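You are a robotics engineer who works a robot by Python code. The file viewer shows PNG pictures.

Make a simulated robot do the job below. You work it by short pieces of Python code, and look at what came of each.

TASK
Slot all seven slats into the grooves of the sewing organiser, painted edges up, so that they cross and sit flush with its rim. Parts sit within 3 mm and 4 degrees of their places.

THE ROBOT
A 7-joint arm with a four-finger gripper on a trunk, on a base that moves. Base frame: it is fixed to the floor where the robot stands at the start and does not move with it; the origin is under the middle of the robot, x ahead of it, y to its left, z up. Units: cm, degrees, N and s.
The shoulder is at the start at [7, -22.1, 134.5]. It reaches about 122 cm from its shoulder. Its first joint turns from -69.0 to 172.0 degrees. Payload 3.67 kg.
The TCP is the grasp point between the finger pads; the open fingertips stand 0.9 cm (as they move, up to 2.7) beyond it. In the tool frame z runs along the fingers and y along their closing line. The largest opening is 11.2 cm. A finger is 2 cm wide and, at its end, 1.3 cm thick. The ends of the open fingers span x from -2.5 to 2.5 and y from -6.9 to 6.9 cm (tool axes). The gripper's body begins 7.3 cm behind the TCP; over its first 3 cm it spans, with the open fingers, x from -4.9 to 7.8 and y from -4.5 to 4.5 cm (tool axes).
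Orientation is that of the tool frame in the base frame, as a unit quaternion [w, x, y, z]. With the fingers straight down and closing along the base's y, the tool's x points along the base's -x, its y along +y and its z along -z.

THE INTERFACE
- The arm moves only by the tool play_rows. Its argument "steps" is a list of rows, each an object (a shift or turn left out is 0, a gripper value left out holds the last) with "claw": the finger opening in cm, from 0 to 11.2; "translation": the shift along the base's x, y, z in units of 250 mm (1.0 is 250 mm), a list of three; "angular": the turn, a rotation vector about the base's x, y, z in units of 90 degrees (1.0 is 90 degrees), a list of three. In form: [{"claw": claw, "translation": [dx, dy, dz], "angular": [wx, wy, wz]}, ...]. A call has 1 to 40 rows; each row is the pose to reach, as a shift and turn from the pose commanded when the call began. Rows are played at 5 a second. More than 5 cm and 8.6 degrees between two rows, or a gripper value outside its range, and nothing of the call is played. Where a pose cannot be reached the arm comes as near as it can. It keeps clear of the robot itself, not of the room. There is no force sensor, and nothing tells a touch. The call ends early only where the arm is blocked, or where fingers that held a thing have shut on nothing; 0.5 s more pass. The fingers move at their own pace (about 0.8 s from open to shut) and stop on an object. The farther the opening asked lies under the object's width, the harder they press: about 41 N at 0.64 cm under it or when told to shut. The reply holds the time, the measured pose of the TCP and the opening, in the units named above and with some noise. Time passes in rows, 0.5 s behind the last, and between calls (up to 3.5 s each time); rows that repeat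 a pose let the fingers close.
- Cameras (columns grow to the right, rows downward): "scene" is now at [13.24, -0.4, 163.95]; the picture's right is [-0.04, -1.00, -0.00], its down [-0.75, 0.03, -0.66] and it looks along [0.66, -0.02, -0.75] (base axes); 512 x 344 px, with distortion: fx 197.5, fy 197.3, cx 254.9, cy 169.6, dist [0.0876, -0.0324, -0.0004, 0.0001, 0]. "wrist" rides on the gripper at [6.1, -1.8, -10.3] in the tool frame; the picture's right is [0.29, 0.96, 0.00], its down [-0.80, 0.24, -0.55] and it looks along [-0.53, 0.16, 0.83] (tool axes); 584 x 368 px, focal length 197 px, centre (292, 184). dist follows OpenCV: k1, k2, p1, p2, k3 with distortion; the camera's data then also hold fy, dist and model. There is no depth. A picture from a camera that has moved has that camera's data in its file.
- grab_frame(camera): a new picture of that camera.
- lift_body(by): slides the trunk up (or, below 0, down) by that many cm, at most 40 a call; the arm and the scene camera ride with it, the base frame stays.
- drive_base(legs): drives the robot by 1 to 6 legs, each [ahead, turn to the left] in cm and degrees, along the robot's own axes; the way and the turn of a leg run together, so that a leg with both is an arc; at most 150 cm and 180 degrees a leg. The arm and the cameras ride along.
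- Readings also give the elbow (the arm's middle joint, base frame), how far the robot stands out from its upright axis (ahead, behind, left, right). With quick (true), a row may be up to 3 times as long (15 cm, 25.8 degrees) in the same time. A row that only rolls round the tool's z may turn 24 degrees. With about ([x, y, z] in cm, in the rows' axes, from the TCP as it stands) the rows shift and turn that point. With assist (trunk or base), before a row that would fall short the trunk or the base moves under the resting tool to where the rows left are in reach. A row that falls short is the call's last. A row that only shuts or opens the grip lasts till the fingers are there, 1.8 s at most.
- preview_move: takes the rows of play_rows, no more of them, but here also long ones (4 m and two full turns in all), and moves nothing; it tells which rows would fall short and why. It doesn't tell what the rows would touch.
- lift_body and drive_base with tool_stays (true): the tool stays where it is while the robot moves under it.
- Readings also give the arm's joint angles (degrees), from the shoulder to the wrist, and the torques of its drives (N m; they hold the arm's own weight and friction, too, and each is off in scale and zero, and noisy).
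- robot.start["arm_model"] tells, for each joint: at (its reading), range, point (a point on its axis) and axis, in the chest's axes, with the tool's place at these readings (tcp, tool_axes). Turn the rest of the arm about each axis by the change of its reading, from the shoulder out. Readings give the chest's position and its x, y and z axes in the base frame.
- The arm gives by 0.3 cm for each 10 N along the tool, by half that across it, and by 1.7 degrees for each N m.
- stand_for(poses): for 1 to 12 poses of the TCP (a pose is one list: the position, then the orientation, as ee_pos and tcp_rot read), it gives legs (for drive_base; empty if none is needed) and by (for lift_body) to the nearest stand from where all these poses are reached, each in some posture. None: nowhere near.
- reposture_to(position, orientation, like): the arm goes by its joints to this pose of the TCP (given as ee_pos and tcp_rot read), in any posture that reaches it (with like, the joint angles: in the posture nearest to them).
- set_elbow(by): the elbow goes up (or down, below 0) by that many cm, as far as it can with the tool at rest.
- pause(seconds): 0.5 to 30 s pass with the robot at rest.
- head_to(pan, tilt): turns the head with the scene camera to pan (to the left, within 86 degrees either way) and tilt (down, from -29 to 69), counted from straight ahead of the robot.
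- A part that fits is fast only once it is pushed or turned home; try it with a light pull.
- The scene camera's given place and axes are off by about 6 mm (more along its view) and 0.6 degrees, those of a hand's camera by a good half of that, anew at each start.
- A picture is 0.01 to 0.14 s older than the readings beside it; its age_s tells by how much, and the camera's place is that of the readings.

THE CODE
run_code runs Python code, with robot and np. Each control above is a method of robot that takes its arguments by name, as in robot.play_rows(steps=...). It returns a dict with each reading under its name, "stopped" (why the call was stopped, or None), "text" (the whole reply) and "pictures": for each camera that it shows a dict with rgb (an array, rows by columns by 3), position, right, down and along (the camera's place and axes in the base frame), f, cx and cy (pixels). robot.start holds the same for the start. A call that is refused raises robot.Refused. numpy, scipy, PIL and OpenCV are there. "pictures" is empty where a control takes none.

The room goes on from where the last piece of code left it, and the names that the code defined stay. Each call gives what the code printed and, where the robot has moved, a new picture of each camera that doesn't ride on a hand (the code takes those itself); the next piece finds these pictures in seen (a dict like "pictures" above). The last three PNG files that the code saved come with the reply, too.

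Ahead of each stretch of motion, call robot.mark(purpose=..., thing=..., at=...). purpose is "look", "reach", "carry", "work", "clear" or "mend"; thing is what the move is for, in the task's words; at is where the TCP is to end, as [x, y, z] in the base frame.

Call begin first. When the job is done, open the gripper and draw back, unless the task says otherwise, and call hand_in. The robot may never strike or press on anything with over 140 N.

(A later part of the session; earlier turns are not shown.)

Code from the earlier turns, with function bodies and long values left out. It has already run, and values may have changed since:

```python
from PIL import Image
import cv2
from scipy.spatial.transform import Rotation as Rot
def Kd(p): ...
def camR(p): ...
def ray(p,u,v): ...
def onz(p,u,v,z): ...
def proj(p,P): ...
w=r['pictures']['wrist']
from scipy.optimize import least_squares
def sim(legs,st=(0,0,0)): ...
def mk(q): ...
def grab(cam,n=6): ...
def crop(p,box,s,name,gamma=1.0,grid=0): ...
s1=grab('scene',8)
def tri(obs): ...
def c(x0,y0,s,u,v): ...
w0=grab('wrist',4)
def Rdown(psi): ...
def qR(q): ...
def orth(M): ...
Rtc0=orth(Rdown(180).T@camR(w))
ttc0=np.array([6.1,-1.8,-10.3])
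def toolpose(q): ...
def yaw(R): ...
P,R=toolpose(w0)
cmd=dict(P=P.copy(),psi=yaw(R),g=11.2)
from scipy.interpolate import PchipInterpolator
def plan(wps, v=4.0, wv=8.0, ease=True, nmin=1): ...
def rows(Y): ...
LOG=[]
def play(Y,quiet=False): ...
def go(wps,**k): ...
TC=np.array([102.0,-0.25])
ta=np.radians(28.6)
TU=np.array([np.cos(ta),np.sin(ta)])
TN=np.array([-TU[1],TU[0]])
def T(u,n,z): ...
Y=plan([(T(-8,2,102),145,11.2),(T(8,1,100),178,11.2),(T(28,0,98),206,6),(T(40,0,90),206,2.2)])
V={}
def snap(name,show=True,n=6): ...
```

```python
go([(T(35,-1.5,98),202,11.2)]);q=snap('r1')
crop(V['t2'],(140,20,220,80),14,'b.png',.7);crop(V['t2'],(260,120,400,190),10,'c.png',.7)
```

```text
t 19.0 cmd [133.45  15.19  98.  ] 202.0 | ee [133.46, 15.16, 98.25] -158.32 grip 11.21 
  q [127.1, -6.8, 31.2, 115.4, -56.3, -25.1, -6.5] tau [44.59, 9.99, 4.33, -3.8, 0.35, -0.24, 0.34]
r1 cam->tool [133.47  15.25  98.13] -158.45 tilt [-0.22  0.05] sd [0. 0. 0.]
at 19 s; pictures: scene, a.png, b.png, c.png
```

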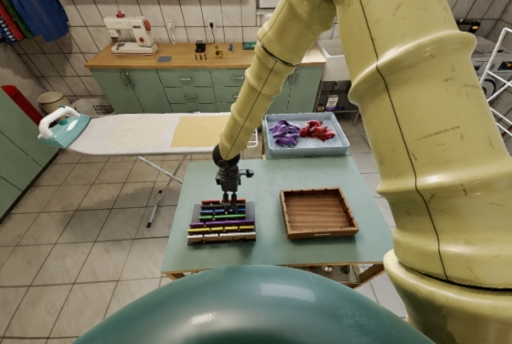

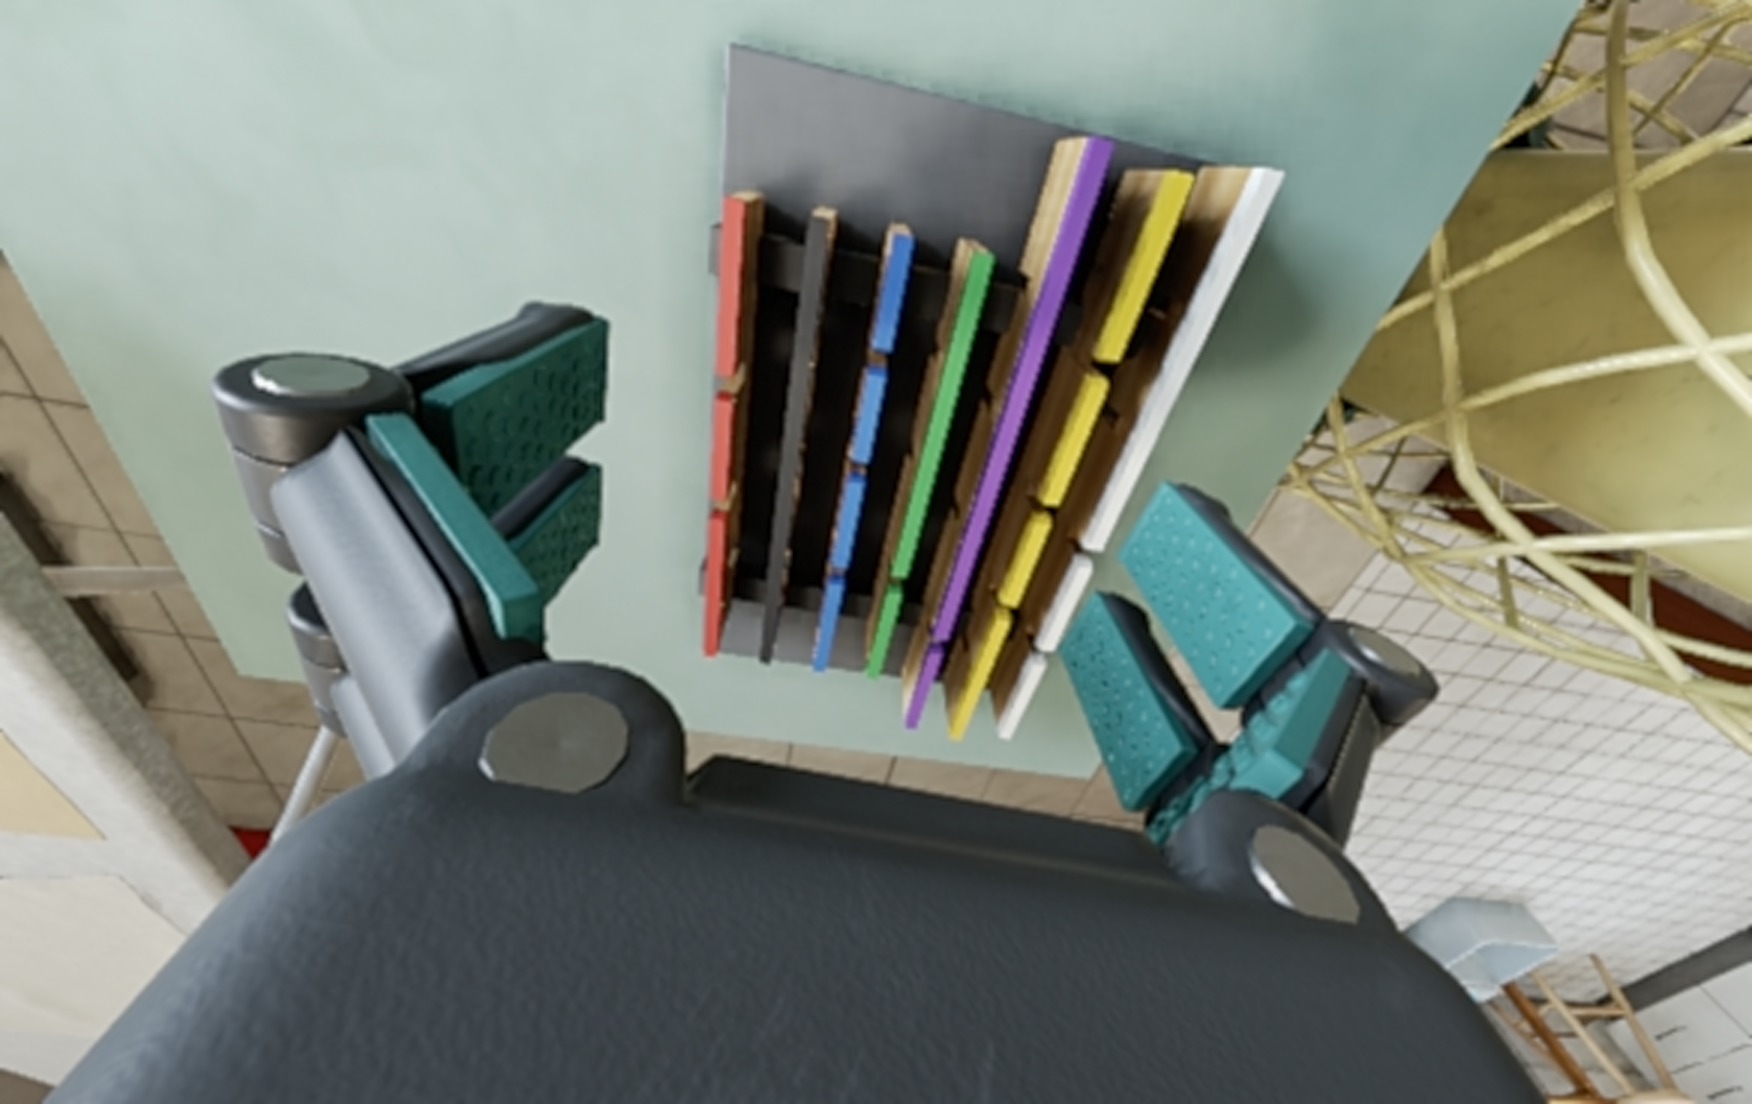

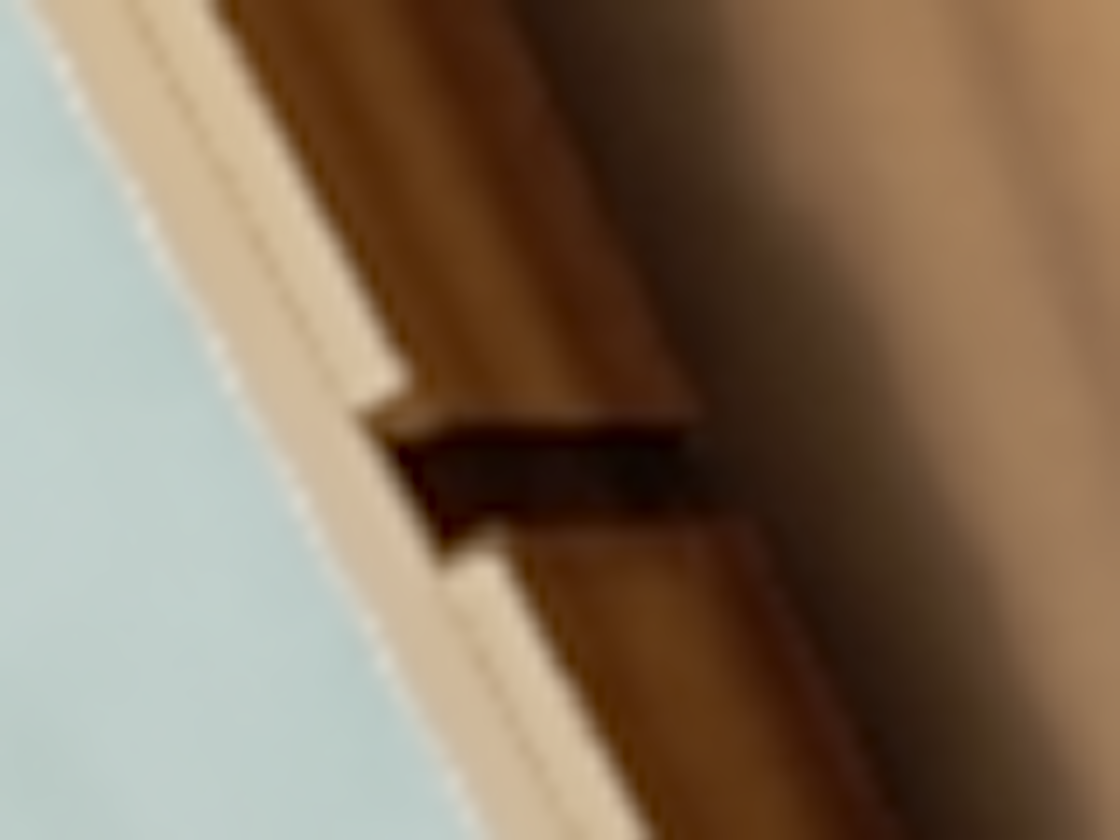

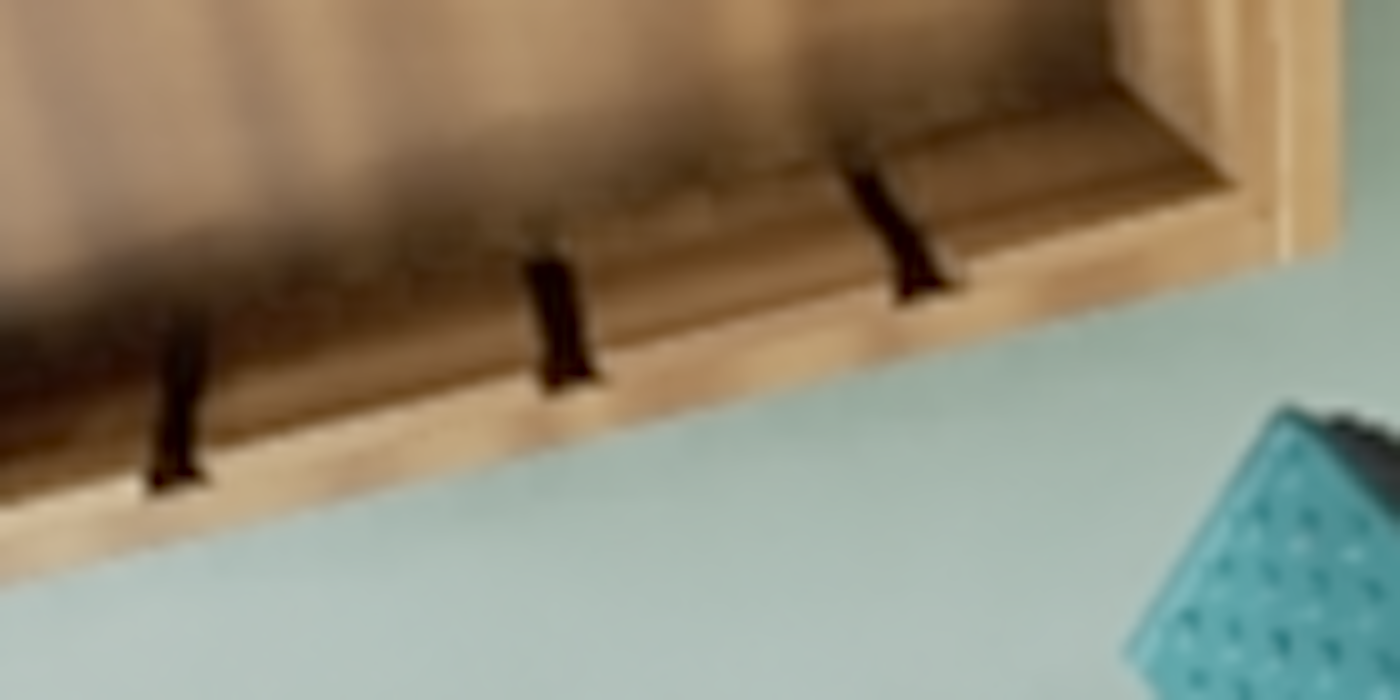

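```python
def rect(p,O,ex,ey,xr,yr,s=40,gamma=.8,grid=True):
    xs=np.arange(xr[0],xr[1],1/s)+.5/s;ys=np.arange(yr[0],yr[1],1/s)+.5/s
    X,Y=np.meshgrid(xs,ys);P=np.array(O)+X[...,None]*np.array(ex)+Y[...,None]*np.array(ey)
    cc=(P-np.array(p['position']))@camR(p);x=cc[...,0]/cc[...,2];y=cc[...,1]/cc[...,2]
    K,d=Kd(p);r2=x*x+y*y;k=1+d[0]*r2+d[1]*r2*r2
    xd=x*k+2*d[2]*x*y+d[3]*(r2+2*x*x);yd=y*k+d[2]*(r2+2*y*y)+2*d[3]*x*y
    a=cv2.remap(p.get('rgbf',p['rgb']).astype(np.float32),(K[0,0]*xd+K[0,2]).astype(np.float32),(K[1,1]*yd+K[1,2]).astype(np.float32),cv2.INTER_CUBIC)
    a=(np.clip(a/255,0,1)**gamma*255).astype(np.uint8).copy()
    if grid:
        for x in range(int(np.ceil(xr[0])),int(xr[1])+1):
            i=int((x-xr[0])*s);cv2.line(a,(i,0),(i,8),(255,0,0),1);cv2.putText(a,str(x),(i-8,22),0,.4,(255,0,0),1)
        for y in range(int(np.ceil(yr[0])),int(yr[1])+1):
            i=int((y-yr[0])*s);cv2.line(a,(0,i),(8,i),(255,0,0),1);cv2.putText(a,str(y),(10,i+4),0,.4,(255,0,0),1)
    return a
EX=-np.r_[TU,0];EY=np.r_[TN,0]
Image.fromarray(rect(V['t1'],T(0,0,88.5),EX,EY,(-16,16),(-12,12))).save('a.png')
Image.fromarray(rect(V['t2'],T(0,0,88.5),EX,EY,(-16,16),(-12,12))).save('b.png')
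Image.fromarray(rect(V['r1'],T(40,0,88.4),EX,EY,(-16,16),(-12,12))).save('c.png')
```

```text
at 19 s; pictures: a.png, b.png, c.png
```

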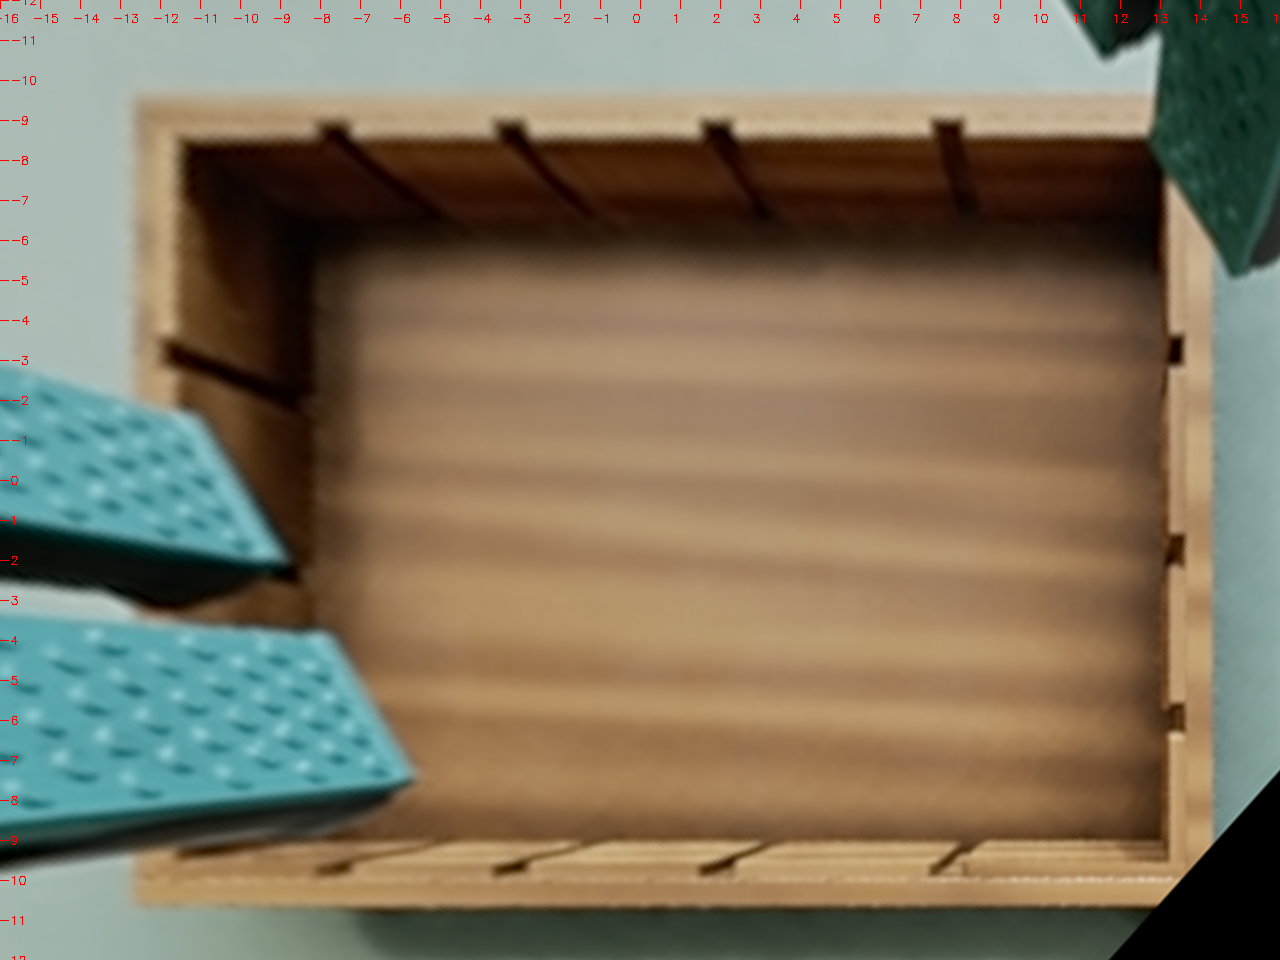

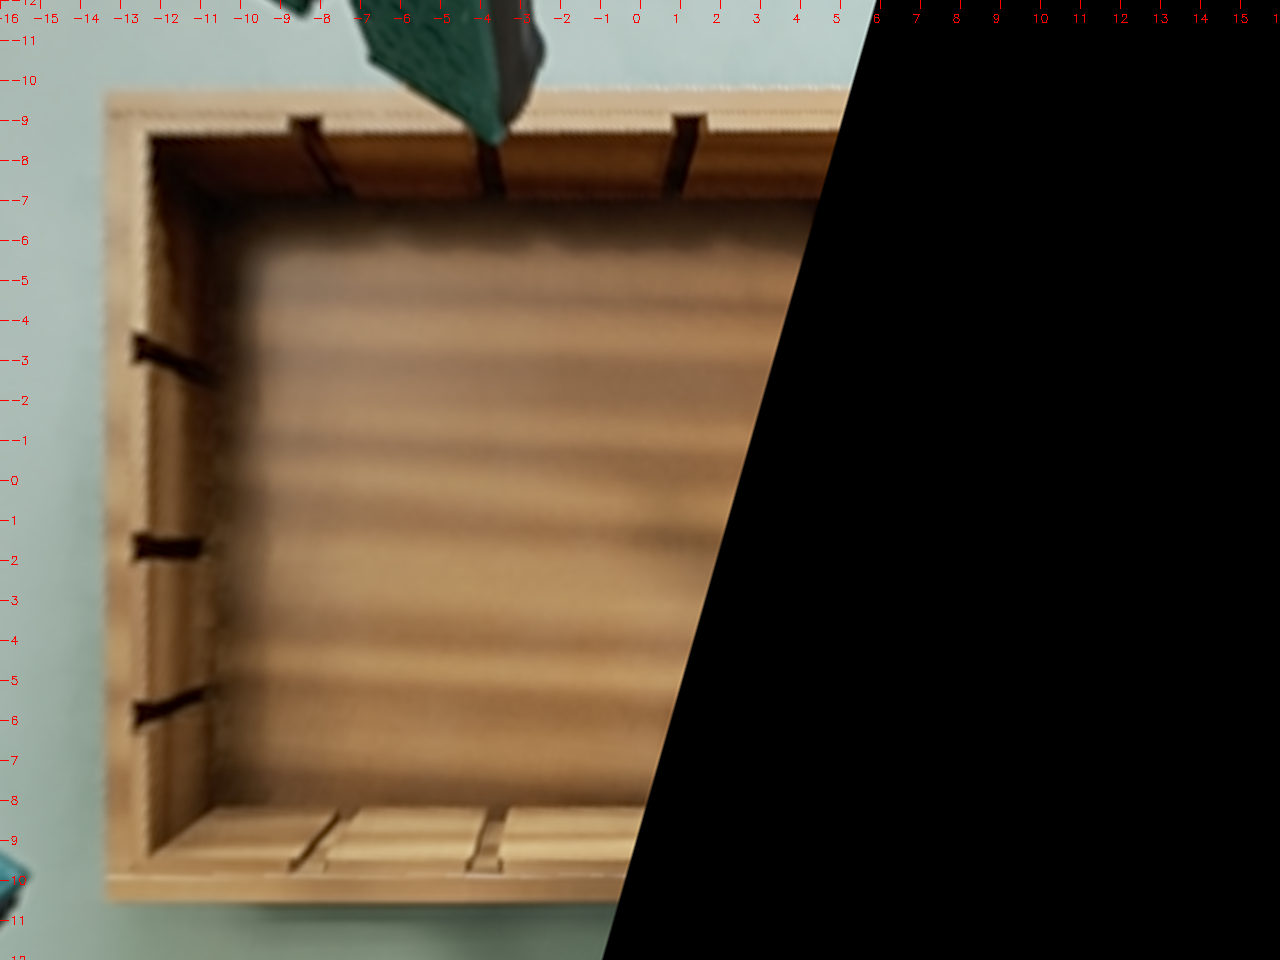

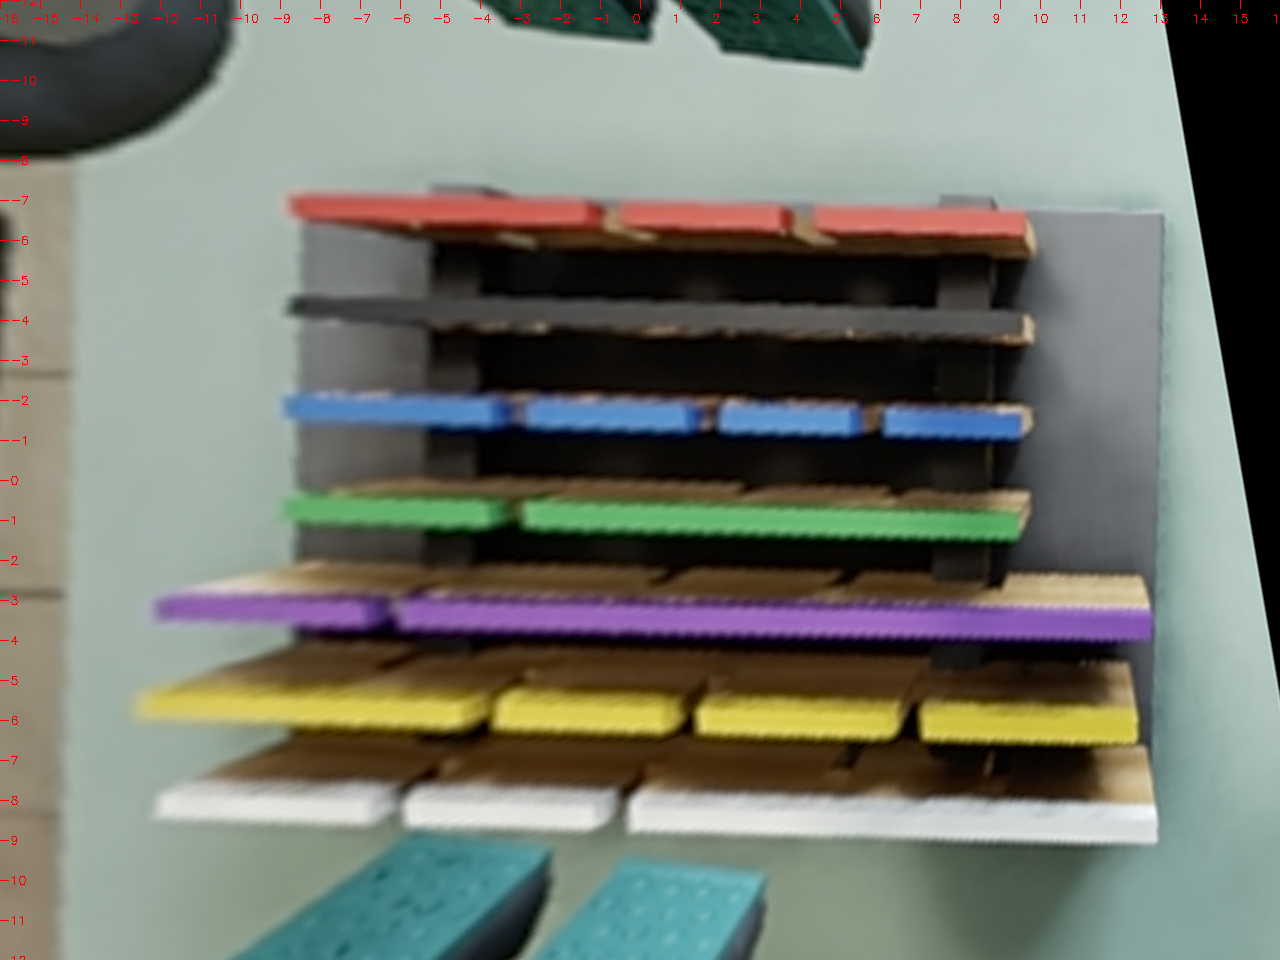

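```python
from scipy.ndimage import map_coordinates,gaussian_filter1d
def polymask(polys,dil=4):
    m=np.zeros((368,584),np.uint8)
    for pl in polys: cv2.fillPoly(m,[(np.array(pl)/3).round().astype(np.int32)],1)
    return cv2.dilate(m,np.ones((2*dil+1,2*dil+1),np.uint8))>0
BODY=[(40,1104),(300,820),(400,765),(450,700),(550,660),(640,675),(690,740),(715,752),(1165,835),(1200,795),(1260,790),(1360,865),(1550,1104)]
MOPEN=polymask([BODY,[(210,385),(260,352),(400,365),(530,300),(612,318),(602,545),(548,610),(550,670),(370,790),(290,660),(285,590),(240,540)],[(1165,480),(1225,503),(1325,618),(1380,625),(1440,690),(1380,750),(1345,860),(1145,840),(1055,650),(1095,590),(1135,592),(1115,552)]],3)
def lin(q):
    if 'lin' not in q: q['lin']=(np.clip(q['rgbf'],0,255)/255)**1.5
    return q['lin']
def measure(q,cam,Pa,Pb,rng=2.5,chunk=6,thr=0.012,trim=1.0,wcol=None,sign=0):
    if (Pa-cam['position'])@cam['along']<2 or (Pb-cam['position'])@cam['along']<2: return []
    a,b=proj(cam,[Pa,Pb]);L=np.linalg.norm(b-a)
    if L<2*trim+.3 or L>3000: return []
    t=(b-a)/L;nn=np.array([-t[1],t[0]]);k=max(1,int((L-2*trim)//chunk));e=np.linspace(trim,L-trim,k+1);out=[]
    ds=np.arange(-rng-1.5,rng+1.51,.125);I=lin(q);H,W=I.shape[:2]
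    if 'spl' not in q:
        from scipy.ndimage import spline_filter
        q['spl']=[spline_filter(I[...,c_],3) for c_ in range(3)]
    for i in range(k):
        ss=np.linspace(e[i],e[i+1],7);G_=a+ss[:,None,None]*t+ds[None,:,None]*nn;m=a+ss.mean()*t
        if G_[...,0].min()<1 or G_[...,1].min()<1 or G_[...,0].max()>W-2 or G_[...,1].max()>H-2: continue
        if 'mask' in q and q['mask'][G_[:,len(ds)//2,1].round().astype(int),G_[:,len(ds)//2,0].round().astype(int)].any(): continue
        pr=np.stack([map_coordinates(q['spl'][c_],[G_[...,1],G_[...,0]],order=3,prefilter=False).mean(0) for c_ in range(3)],1)
        g=gaussian_filter1d(pr,3.5,axis=0,order=1)*8
        if wcol is None: g=np.linalg.norm(g,axis=1)
        else: g=g@wcol*sign if sign else abs(g@wcol)
        ok=abs(ds)<=rng;j=np.argmax(np.where(ok,g*np.exp(-.5*(ds/(1.2*rng))**2),-9))
        for _ in range(6):
            if g[j+1]>g[j]: j+=1
            elif g[j-1]>g[j]: j-=1
        if g[j]<thr or g[j+1]>g[j] or g[j-1]>g[j] or abs(ds[j])>rng: continue
        d=ds[j]+.125*.5*(g[j-1]-g[j+1])/(g[j-1]-2*g[j]+g[j+1])
        out.append((m+d*nn,g[j]))
    return out
TP=dict(cx=0,cy=0,a=28.6,z=87.5,L=28.0,W=21.1,wall=1.1,gd=.42,mw=.8,gw=.55,fl=4.0,u0=8.8,u1=4.25,u2=-1.1,u3=-7.1,n0=-3.9,n1=1.25,n2=5.6)
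TP['cx'],TP['cy']=T(-.3,.5,0)[:2]
def trayframe(t):
    a=np.radians(t['a']);return np.array([t['cx'],t['cy'],t['z']]),np.array([[np.cos(a),-np.sin(a),0],[np.sin(a),np.cos(a),0],[0,0,1]])
def trayedges(t):
    # returns names, endpoints (tray frame)
    E=[];nm=[]
    for ax,half,oh,gs in((0,t['L']/2,t['W']/2,[t['u3'],t['u2'],t['u1'],t['u0']]),(1,t['W']/2,t['L']/2,[t['n0'],t['n1'],t['n2']])):
        for sg in(-1,1):
            f=(lambda s,o,z=0:(s,sg*o,z)) if ax==0 else (lambda s,o,z=0:(sg*o,s,z))
            E.append((f(-half,oh),f(half,oh)));nm.append(('out',ax,sg,0,0))
            i_=oh-t['wall'];b=[-half+t['wall']]
            for g in gs: b+=[g-t['mw']/2,g+t['mw']/2]
            b.append(half-t['wall'])
            for k in range(0,len(b),2):
                E.append((f(b[k],i_),f(b[k+1],i_)));nm.append(('in',ax,sg,k//2,0))
                E.append((f(b[k],i_,-t['fl']),f(b[k+1],i_,-t['fl'])));nm.append(('floor',ax,sg,k//2,0))
            for k,g in enumerate(gs):
                E.append((f(g-t['mw']/2,i_+t['gd']),f(g+t['mw']/2,i_+t['gd'])));nm.append(('back',ax,sg,k,0))
                for s2 in(-1,1):
                    E.append((f(g+s2*t['mw']/2,i_),f(g+s2*t['mw']/2,i_+t['gd'])));nm.append(('side',ax,sg,k,s2))
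                    E.append((f(g+s2*t['gw']/2,i_,-.8),f(g+s2*t['gw']/2,i_,-3.4)));nm.append(('vert',ax,sg,k,s2))
    O,R=trayframe(t);return nm,np.array(E,float)@R.T+O
HE=np.zeros(6)
def mkcam(q,P,R,he=None):
    he=HE if he is None else he
    Rc=R@Rot.from_rotvec(np.radians(he[3:6])).as_matrix()@Rtc0
    return dict(position=P+R@(ttc0+he[:3]),right=Rc[:,0],down=Rc[:,1],along=Rc[:,2],f=q['f'],cx=q['cx']+PP[0],cy=q['cy']+PP[1],rgb=q['rgb'],rgbf=q['rgbf'])
PP=np.array([-.5,-.5])
def initpose(q):
    P,R=toolpose(q);r=q['read'];P=(P+np.array(r['ee_pos']))/2;R=orth(R+qR(r['tcp_rot']));q['P0'],q['R0']=P,R;q['d']=np.zeros(6)
def vpose(q,d=None):
    d=q['d'] if d is None else d
    return q['P0']+d[:3],Rot.from_rotvec(np.radians(d[3:])).as_matrix()@q['R0']
def vcam(q): return mkcam(q,*vpose(q))
w0['read']=dict(ee_pos=[73.29,-6.88,108.51],tcp_rot=[0.0,0.525,0.851,0.001]);V['t0']=w0
for k in V: initpose(V[k]);V[k]['mask']=MOPEN
def overlay(q,cam,E,name,box=(0,0,584,368),s=3,pts=None,gamma=.8):
    a=crop(q,box,s,None,gamma)
    f=lambda x:tuple(int(v) for v in(((x-np.array(box[:2])+.5)*s-.5)*16).round())
    for e in E:
        if min((e-cam['position'])@cam['along'])<2: continue
        x=proj(cam,e);cv2.line(a,f(x[0]),f(x[1]),(255,0,255),1,cv2.LINE_AA,4)
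    if pts is not None:
        for x in pts: cv2.circle(a,f(x),24,(0,255,0),-1,cv2.LINE_AA,4)
    if name: Image.fromarray(a).save(name)
    return a
nm,E=trayedges(TP)
overlay(V['t1'],vcam(V['t1']),E,'a.png',(180,0,450,260),4);overlay(V['t2'],vcam(V['t2']),E,'b.png',(120,0,410,200),4);overlay(V['t0'],vcam(V['t0']),E,'c.png',(320,90,584,260),4);
```

```text
at 19 s; pictures: a.png, b.png, c.png
```

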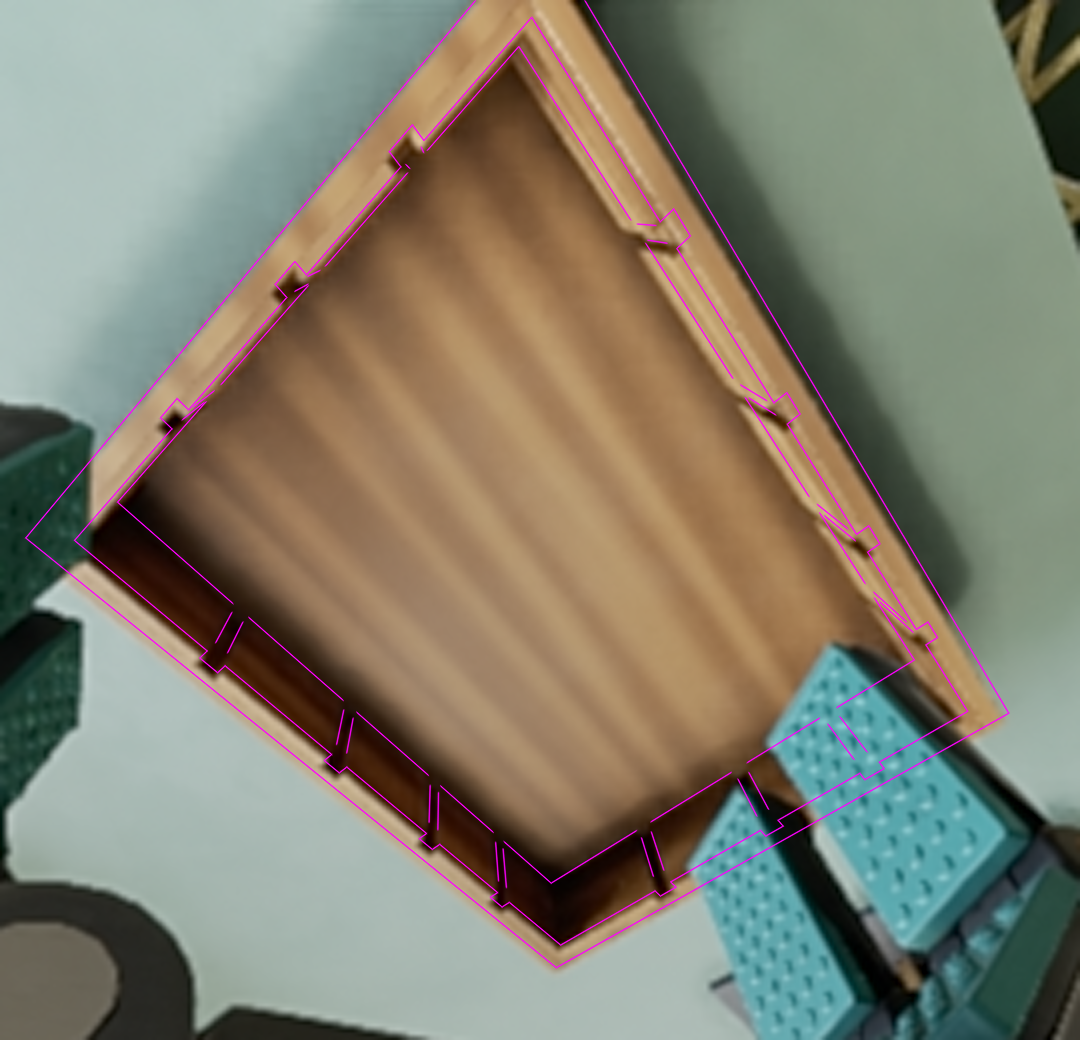

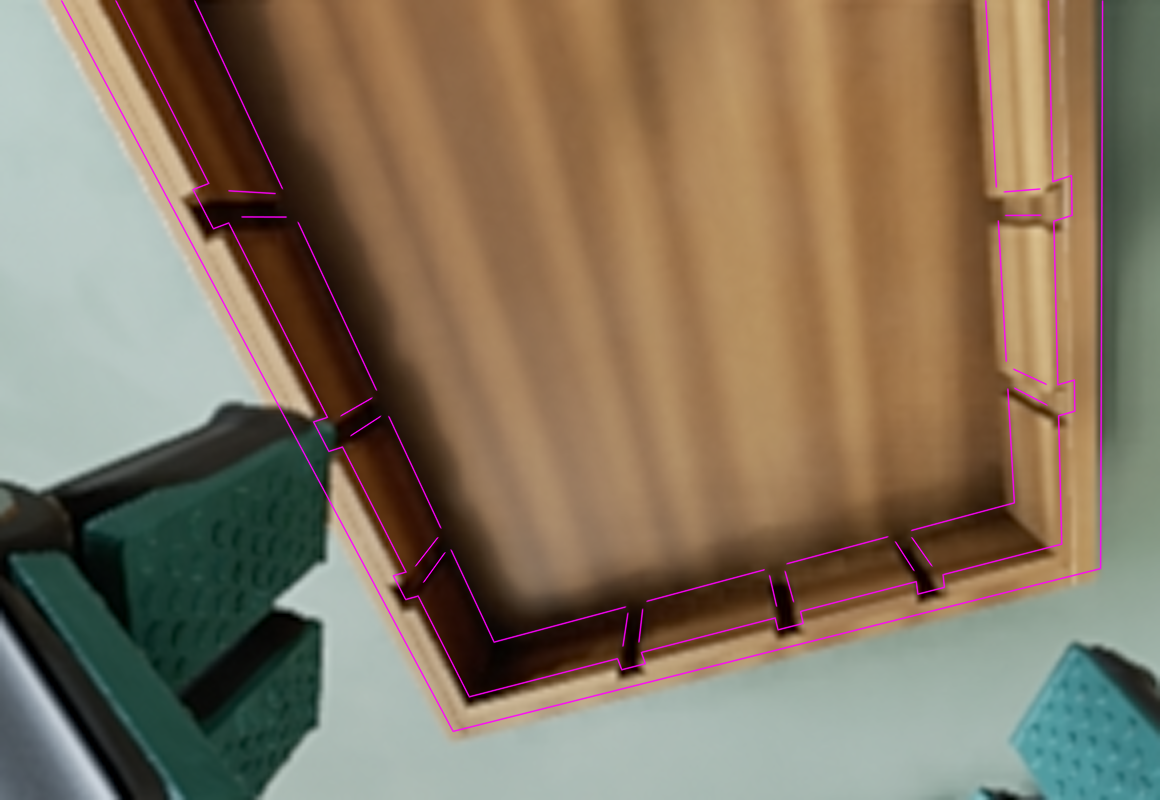

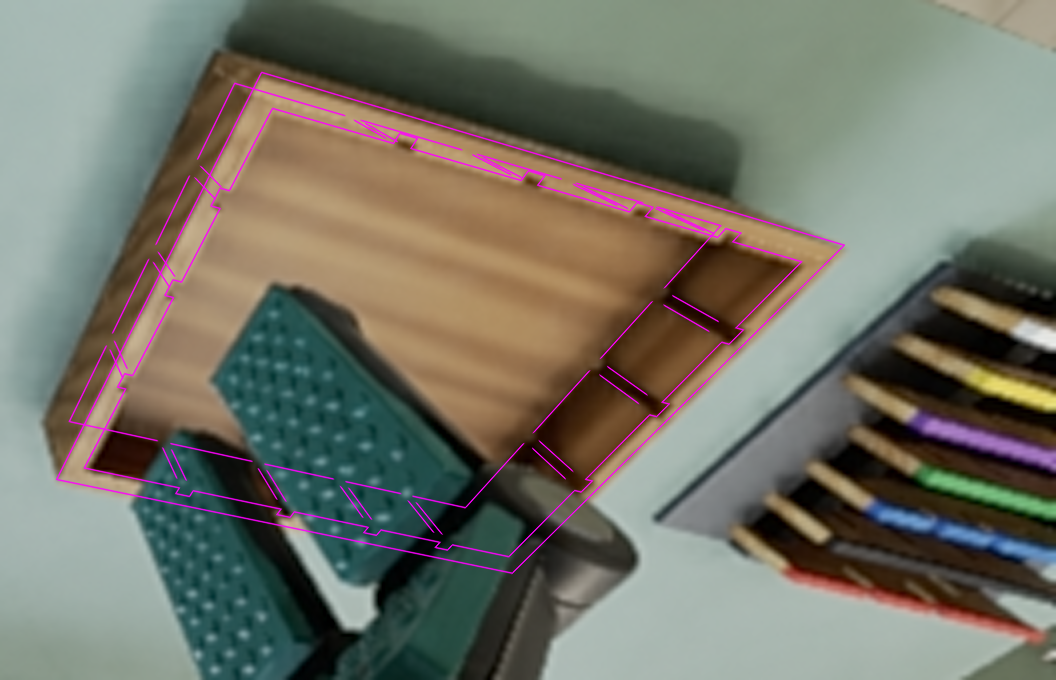

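```python
GP={'tray':dict(TP)};GP['tray']['cx'],GP['tray']['cy']=T(-.15,.3,0)[:2]
GP['dim']=dict(Ls=19.3,Ll=26.2,th=.55,H=4.0,ph=.4)
COL=['red','black','blue','green','purple','yellow','white'];LONG=('purple','yellow','white')
cr=vcam(V['r1'])
ends=dict(red=((735,198),(710,657)),black=((818,217),(766,662)),blue=((904,237),(819,671)),green=((984,254),(873,677)),purple=((1103,141),(912,728)),yellow=((1184,174),(956,739)),white=((1274,171),(1006,739)))
for k,(a,b) in ends.items():
    a=onz(cr,*c(0,0,3,*a),87.4);b=onz(cr,*c(0,0,3,*b),87.4);m=(a+b)/2
    GP[k]=dict(cx=m[0],cy=m[1],a=np.degrees(np.arctan2(*(b-a)[1::-1])));print(k,m.round(2),np.linalg.norm(a-b).round(2),round(GP[k]['a'],2))
GP['rack']=dict(z=87.4)
def slatlocal(L,th,H,ph):
    E=[];nm=[]
    for sg in(-1,1):
        E.append(((-L/2,sg*th/2,0),(L/2,sg*th/2,0)));nm.append(('top',sg))
        E.append(((-L/2,sg*th/2,-ph),(L/2,sg*th/2,-ph)));nm.append(('paint',sg))
        E.append(((-L/2+.5,sg*th/2,-H),(L/2-.5,sg*th/2,-H)));nm.append(('bot',sg))
        E.append(((sg*L/2,-th/2,0),(sg*L/2,th/2,0)));nm.append(('end',sg))
        for s2 in(-1,1):
            E.append(((sg*L/2,s2*th/2,0),(sg*L/2,s2*th/2,-H+.5)));nm.append(('vend',sg,s2))
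    return nm,np.array(E,float)
def slatL(G,k): return G['dim']['Ll' if k in LONG else 'Ls']
def slatframe(G,k): return trayframe(dict(G[k],z=G['rack']['z']))
def objedges(G,k):
    if k=='tray': return trayedges(G['tray'])
    d=G['dim'];nm,E=slatlocal(slatL(G,k),d['th'],d['H'],d['ph']);O,R=slatframe(G,k);return nm,E@R.T+O
def selector(q,cam,k,nm):
    # which edges can be seen and trusted
    if k=='tray':
        t=GP['tray'];O,R=trayframe(t);cl=(cam['position']-O)@R;w=[]
        for n,ax,sg,i,s2 in nm:
            o=sg*cl[1-ax];oh=(t['W'] if ax==0 else t['L'])/2;inside=o<oh-t['wall']-2.5;lit=(ax==0 and sg==1)
            g=([t['u3'],t['u2'],t['u1'],t['u0']] if ax==0 else [t['n0'],t['n1'],t['n2']])
            if n=='out': w.append(1 if o<oh else .5)
            elif n=='in': w.append(.25 if lit else (1 if inside else .3))
            elif n=='floor': w.append(.7 if lit and inside else 0)
            elif n=='back': w.append(.3 if lit else 1)
            elif n=='side': w.append(.3 if lit else .7)
            elif n=='vert': w.append(0 if not inside else (.3 if lit else .7))
        return w
    O,R=slatframe(GP,k);cl=(cam['position']-O)@R;w=[];th=GP['dim']['th']
    for n in nm:
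        if n[0]=='top': w.append(.7 if n[1]*cl[1]<th/2 else 0)
        elif n[0]=='paint': w.append(.7 if n[1]*cl[1]>=th/2 else 0)
        elif n[0]=='end': w.append(1 if n[1]*cl[0]<slatL(GP,k)/2+3 else 0)
        else: w.append(0)
    return w
WC=dict(red=[1,-.9,-.1],blue=[-.6,0,.8],green=[-.7,.8,0],purple=[0,-.7,.8],yellow=[.3,.7,-.6],white=[0,0,1],black=None,tray=None)
def observe(q,k,rng=2.5):
    cam=vcam(q);nm,E=objedges(GP,k);w=selector(q,cam,k,nm);I=[];X=[];Wt=[]
    for i in range(len(E)):
        if not w[i] or q.get('skip',lambda n:False)(nm[i]): continue
        for x,g in measure(q,cam,E[i,0],E[i,1],rng=rng,trim=.8 if nm[i][0] in('side','back','end') else 2,wcol=None if WC[k] is None else np.array(WC[k])):
            I.append(i);X.append(x);Wt.append(w[i])
    q.setdefault('obs',{})
    if I: q['obs'][k]=(np.array(I),np.array(X),np.array(Wt))
def lres(cam,E,I,X):
    cc=(E[I]-cam['position'])@camR(cam);n=np.cross(cc[:,0],cc[:,1]);n/=np.linalg.norm(n[:,:2],axis=1)[:,None]
    return n[:,0]*(X[:,0]-cam['cx'])+n[:,1]*(X[:,1]-cam['cy'])+n[:,2]*cam['f']
import copy
EXTRA=[]
def BA(views,free,he=True,verbose=True,sp=.07,sr=.1,spx=.5):
    global HE,COV,KEYS
    keys=[(o,k) for o in free for k in (GP[o] if free[o] is None else free[o])] if isinstance(free,dict) else [(o,k) for o in free for k in GP[o]]
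    x0=np.r_[[GP[o][k] for o,k in keys],HE if he else [],np.concatenate([V[v]['d'] for v in views])];n=len(keys);m=n+(6 if he else 0)
    def unpack(x):
        G_={o:dict(v) for o,v in GP.items()}
        for (o,k),v in zip(keys,x): G_[o][k]=v
        return G_,(x[n:m] if he else HE),x[m:].reshape(-1,6)
    cache={}
    def f(x,det=False):
        G_,h,D=unpack(x);out=[];dd={};key=x[:n].tobytes()
        if key not in cache:
            if len(cache)>200: cache.clear()
            cache[key]={}
        Es=cache[key]
        for v,d in zip(views,D):
            q=V[v];cam=mkcam(q,*vpose(q,d),h)
            for o,(I,X,W_) in q.get('obs',{}).items():
                if o not in Es: Es[o]=objedges(G_,o)[1]
                r=lres(cam,Es[o],I,X);dd[v,o]=r
                r=r*W_/spx;out.append(np.sign(r)*np.sqrt(np.log1p((r/.7)**2))*.7)
            out.append(d[:3]/sp);out.append(d[3:]/sr)
        out+=[h[:3]/.3,h[3:]/.35,(x[:n]-x0[:n])/1.0]+[e(G_,h) for e in EXTRA]
        return dd if det else np.concatenate(out)
    s=least_squares(f,x0,max_nfev=25);G_,h,D=unpack(s.x)
    for o in G_: GP[o].update(G_[o])
    HE=np.array(h)
    for v,d in zip(views,D): V[v]['d']=d.copy()
    COV=np.linalg.inv(s.jac.T@s.jac);sd=np.sqrt(np.diag(COV));KEYS=keys
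    if verbose:
        for o in free: print(o,' '.join('%s=%.3f(%.2f)'%(k,GP[o][k],sd[i]) for i,(oo,k) in enumerate(keys) if oo==o))
        print('HE',HE.round(3),sd[n:m].round(2))
        dd=f(s.x,True)
        for v in views: print(v,V[v]['d'].round(2),{o:(len(r),round(float(np.median(abs(r))),2)) for (vv,o),r in dd.items() if vv==v})
for it,rng in enumerate((3,2,1.3,1.2)):
    for v in('t0','t1','t2'): observe(V[v],'tray',rng)
    BA(['t0','t1','t2'],{'tray':['cx','cy','a','z','L','W'] if it==0 else None},verbose=it==3)
nm,E=trayedges(GP['tray'])
for v,n_,b in(('t1','a.png',(180,0,450,260)),('t2','b.png',(120,0,410,200)),('t0','c.png',(320,90,584,260))): overlay(V[v],vcam(V[v]),E,n_,b,4,V[v]['obs']['tray'][1])
```

```text
red [140.54  13.02  87.4 ] 19.5 27.34
black [139.26  15.32  87.4 ] 19.31 27.72
blue [138.09  17.75  87.4 ] 19.39 27.35
green [136.81  20.09  87.4 ] 19.32 27.56
purple [135.5   22.41  87.4 ] 26.2 27.94
yellow [134.61  24.92  87.4 ] 26.32 27.54
white [132.91  27.02  87.4 ] 26.4 27.64
tray cx=101.739(0.21) cy=0.029(0.23) a=28.748(0.28) z=87.629(0.33) L=28.121(0.21) W=21.102(0.16) wall=1.074(0.01) gd=0.399(0.02) mw=0.917(0.04) gw=0.686(0.05) fl=4.432(0.09) u0=8.814(0.08) u1=4.203(0.06) u2=-1.183(0.04) u3=-7.175(0.07) n0=-3.828(0.05) n1=1.363(0.04) n2=5.760(0.06)
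HE [ 0.103  0.108 -0.001  0.023 -0.102  0.008] [0.2  0.22 0.29 0.11 0.12 0.28]
t0 [ 0.01 -0.01  0.01 -0.02 -0.02 -0.01] {'tray': (117, 0.07)}
t1 [-0.01  0.03  0.02  0.01 -0.01  0.03] {'tray': (203, 0.09)}
t2 [ 0.   -0.02 -0.03 -0.02  0.02 -0.03] {'tray': (178, 0.12)}
at 19 s; pictures: a.png, b.png, c.png
```

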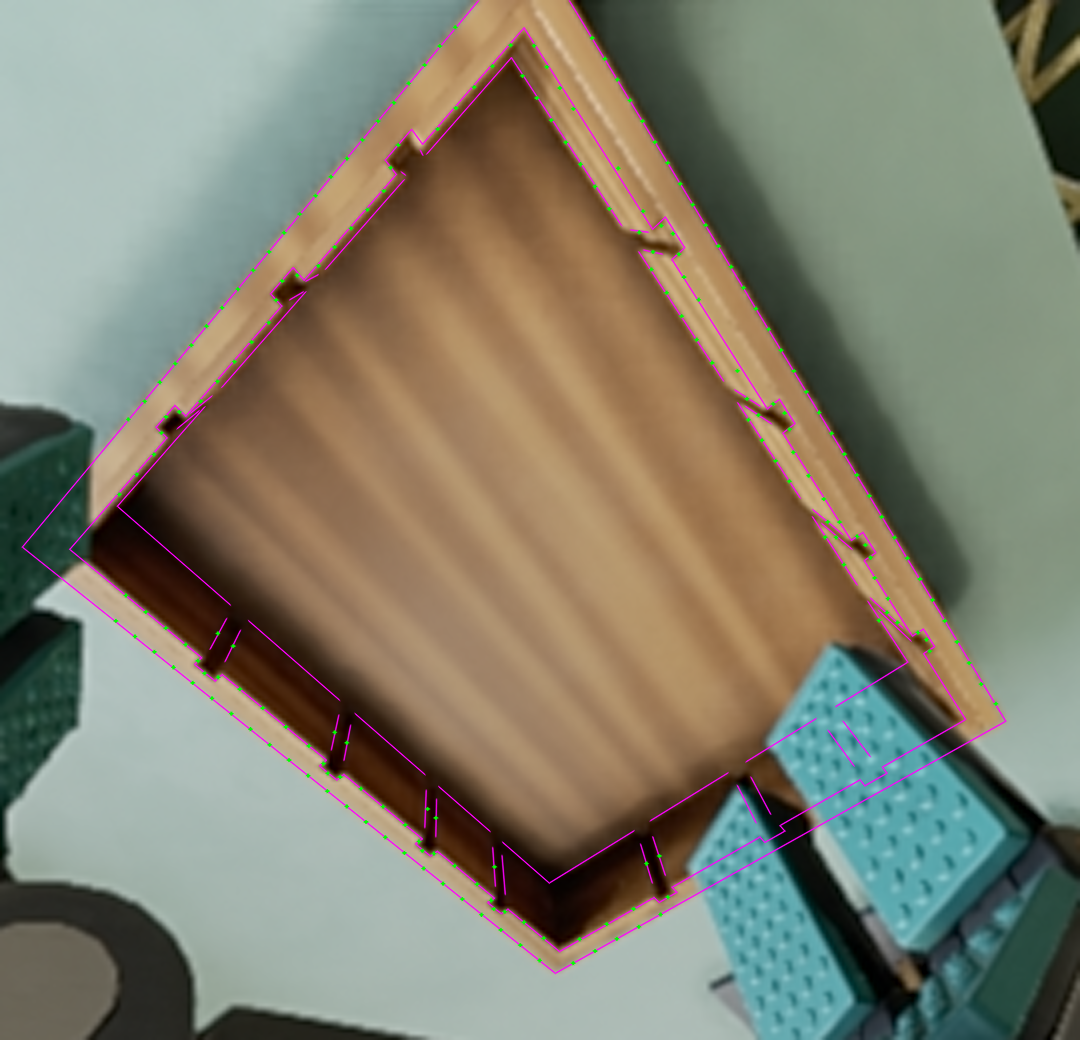

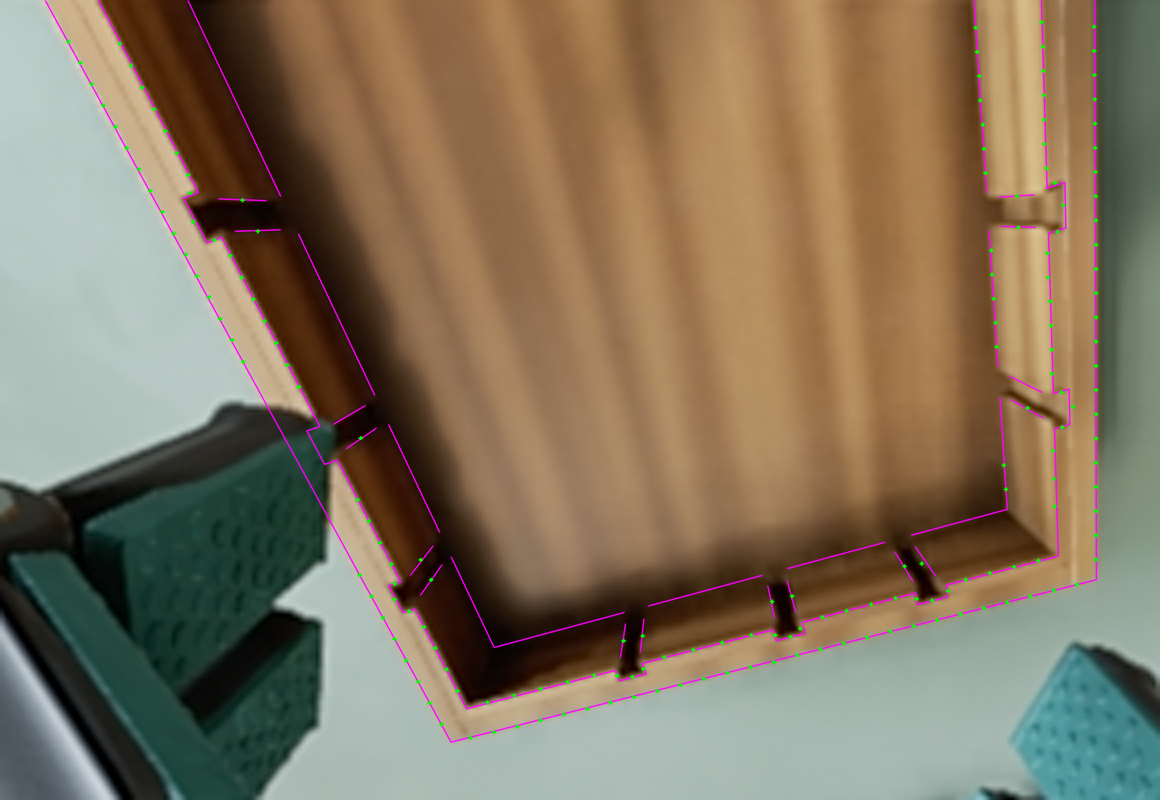

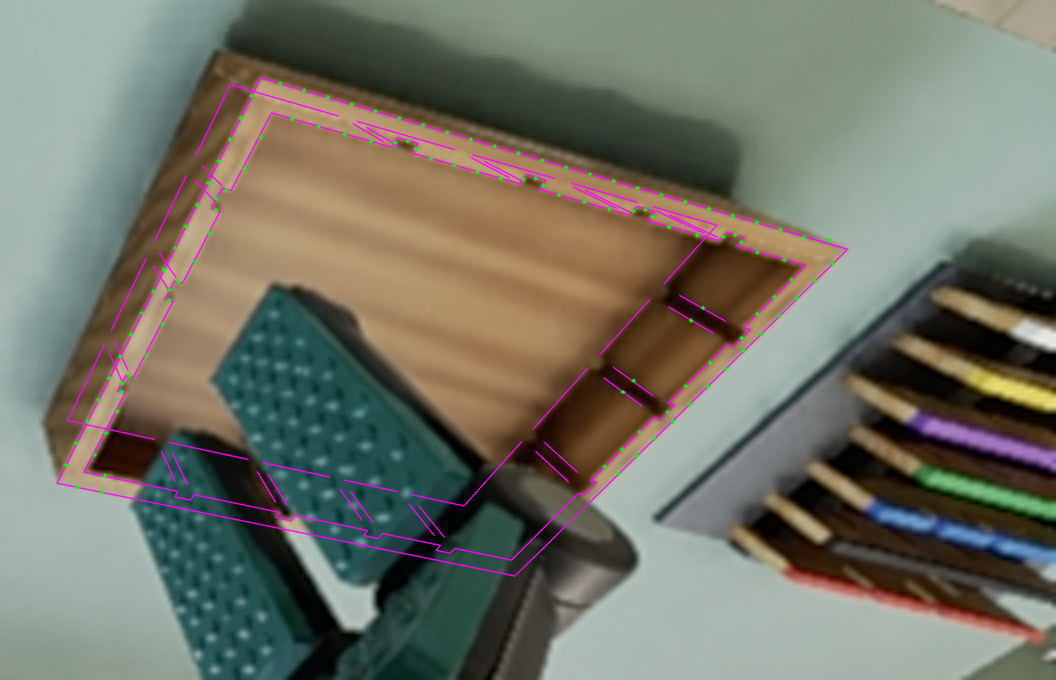

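```python
GP['dim'].update(H=4.4,th=.6)
for it,rng in enumerate((2,1.5,1.2)):
    for v in('t0','t2','r1'):
        for k in COL:
            if k!='black': observe(V[v],k,rng)
    BA(['t0','t1','t2','r1'],dict({k:None for k in COL if k!='black'},tray=None,dim=['Ls','Ll','th','ph'],rack=None),verbose=it==2)
E=np.concatenate([objedges(GP,k)[1] for k in COL])
overlay(V['r1'],vcam(V['r1']),E,'a.png',(220,30,440,260),5,np.concatenate([o[1] for o in V['r1']['obs'].values()]))
tc=mkcam(V['t1'],np.zeros(3),np.eye(3),np.zeros(6))
Image.fromarray(np.hstack([rect(tc,(0,sg*5.6,0),(1,0,0),(0,0,1),(-4,4),(-5,3),80,.6) for sg in(-1,1)])).save('b.png')
a=crop(V['t0'],(130,90,220,200),9,None,.6);b=crop(V['r1'],(345,155,445,265),9,None,.8);Image.fromarray(np.hstack([a,b])).save('c.png')
```

```text
red cx=140.609(0.24) cy=12.931(0.20) a=27.255(0.24)
blue cx=138.129(0.23) cy=17.759(0.18) a=27.206(0.25)
green cx=136.886(0.22) cy=20.185(0.18) a=27.283(0.25)
purple cx=135.559(0.21) cy=22.532(0.18) a=27.947(0.24)
yellow cx=134.646(0.20) cy=24.992(0.18) a=27.320(0.24)
white cx=132.921(0.20) cy=27.038(0.18) a=27.196(0.24)
tray cx=101.833(0.17) cy=-0.108(0.17) a=28.633(0.20) z=87.494(0.30) L=28.261(0.17) W=21.207(0.13) wall=1.078(0.01) gd=0.401(0.02) mw=0.924(0.04) gw=0.688(0.05) fl=4.446(0.09) u0=8.857(0.07) u1=4.225(0.05) u2=-1.190(0.04) u3=-7.210(0.07) n0=-3.849(0.04) n1=1.370(0.04) n2=5.789(0.05)
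dim Ls=19.559(0.18) Ll=26.435(0.22) th=0.556(0.02) ph=0.809(0.06)
rack z=87.410(0.31)
HE [-0.005  0.004 -0.003 -0.005 -0.054  0.107] [0.17 0.18 0.28 0.1  0.12 0.19]
t0 [-0.   -0.01  0.01 -0.02 -0.01  0.04] {'tray': (117, 0.07), 'red': (19, 0.39), 'blue': (12, 0.38), 'green': (8, 0.28), 'purple': (9, 0.16), 'yellow': (4, 0.38)}
t1 [-0.01  0.04  0.02  0.01 -0.01  0.02] {'tray': (203, 0.09)}
t2 [ 0.02 -0.05 -0.05 -0.05  0.01 -0.05] {'tray': (178, 0.12), 'blue': (3, 0.03), 'green': (5, 0.52), 'purple': (12, 0.25), 'yellow': (1, 0.35), 'red': (1, 0.33)}
r1 [-0.01  0.02  0.03  0.03  0.02 -0.01] {'red': (51, 0.22), 'blue': (49, 0.28), 'green': (48, 0.16), 'purple': (67, 0.43), 'yellow': (62, 0.18), 'white': (63, 0.13)}
at 19 s; pictures: a.png, b.png, c.png
```

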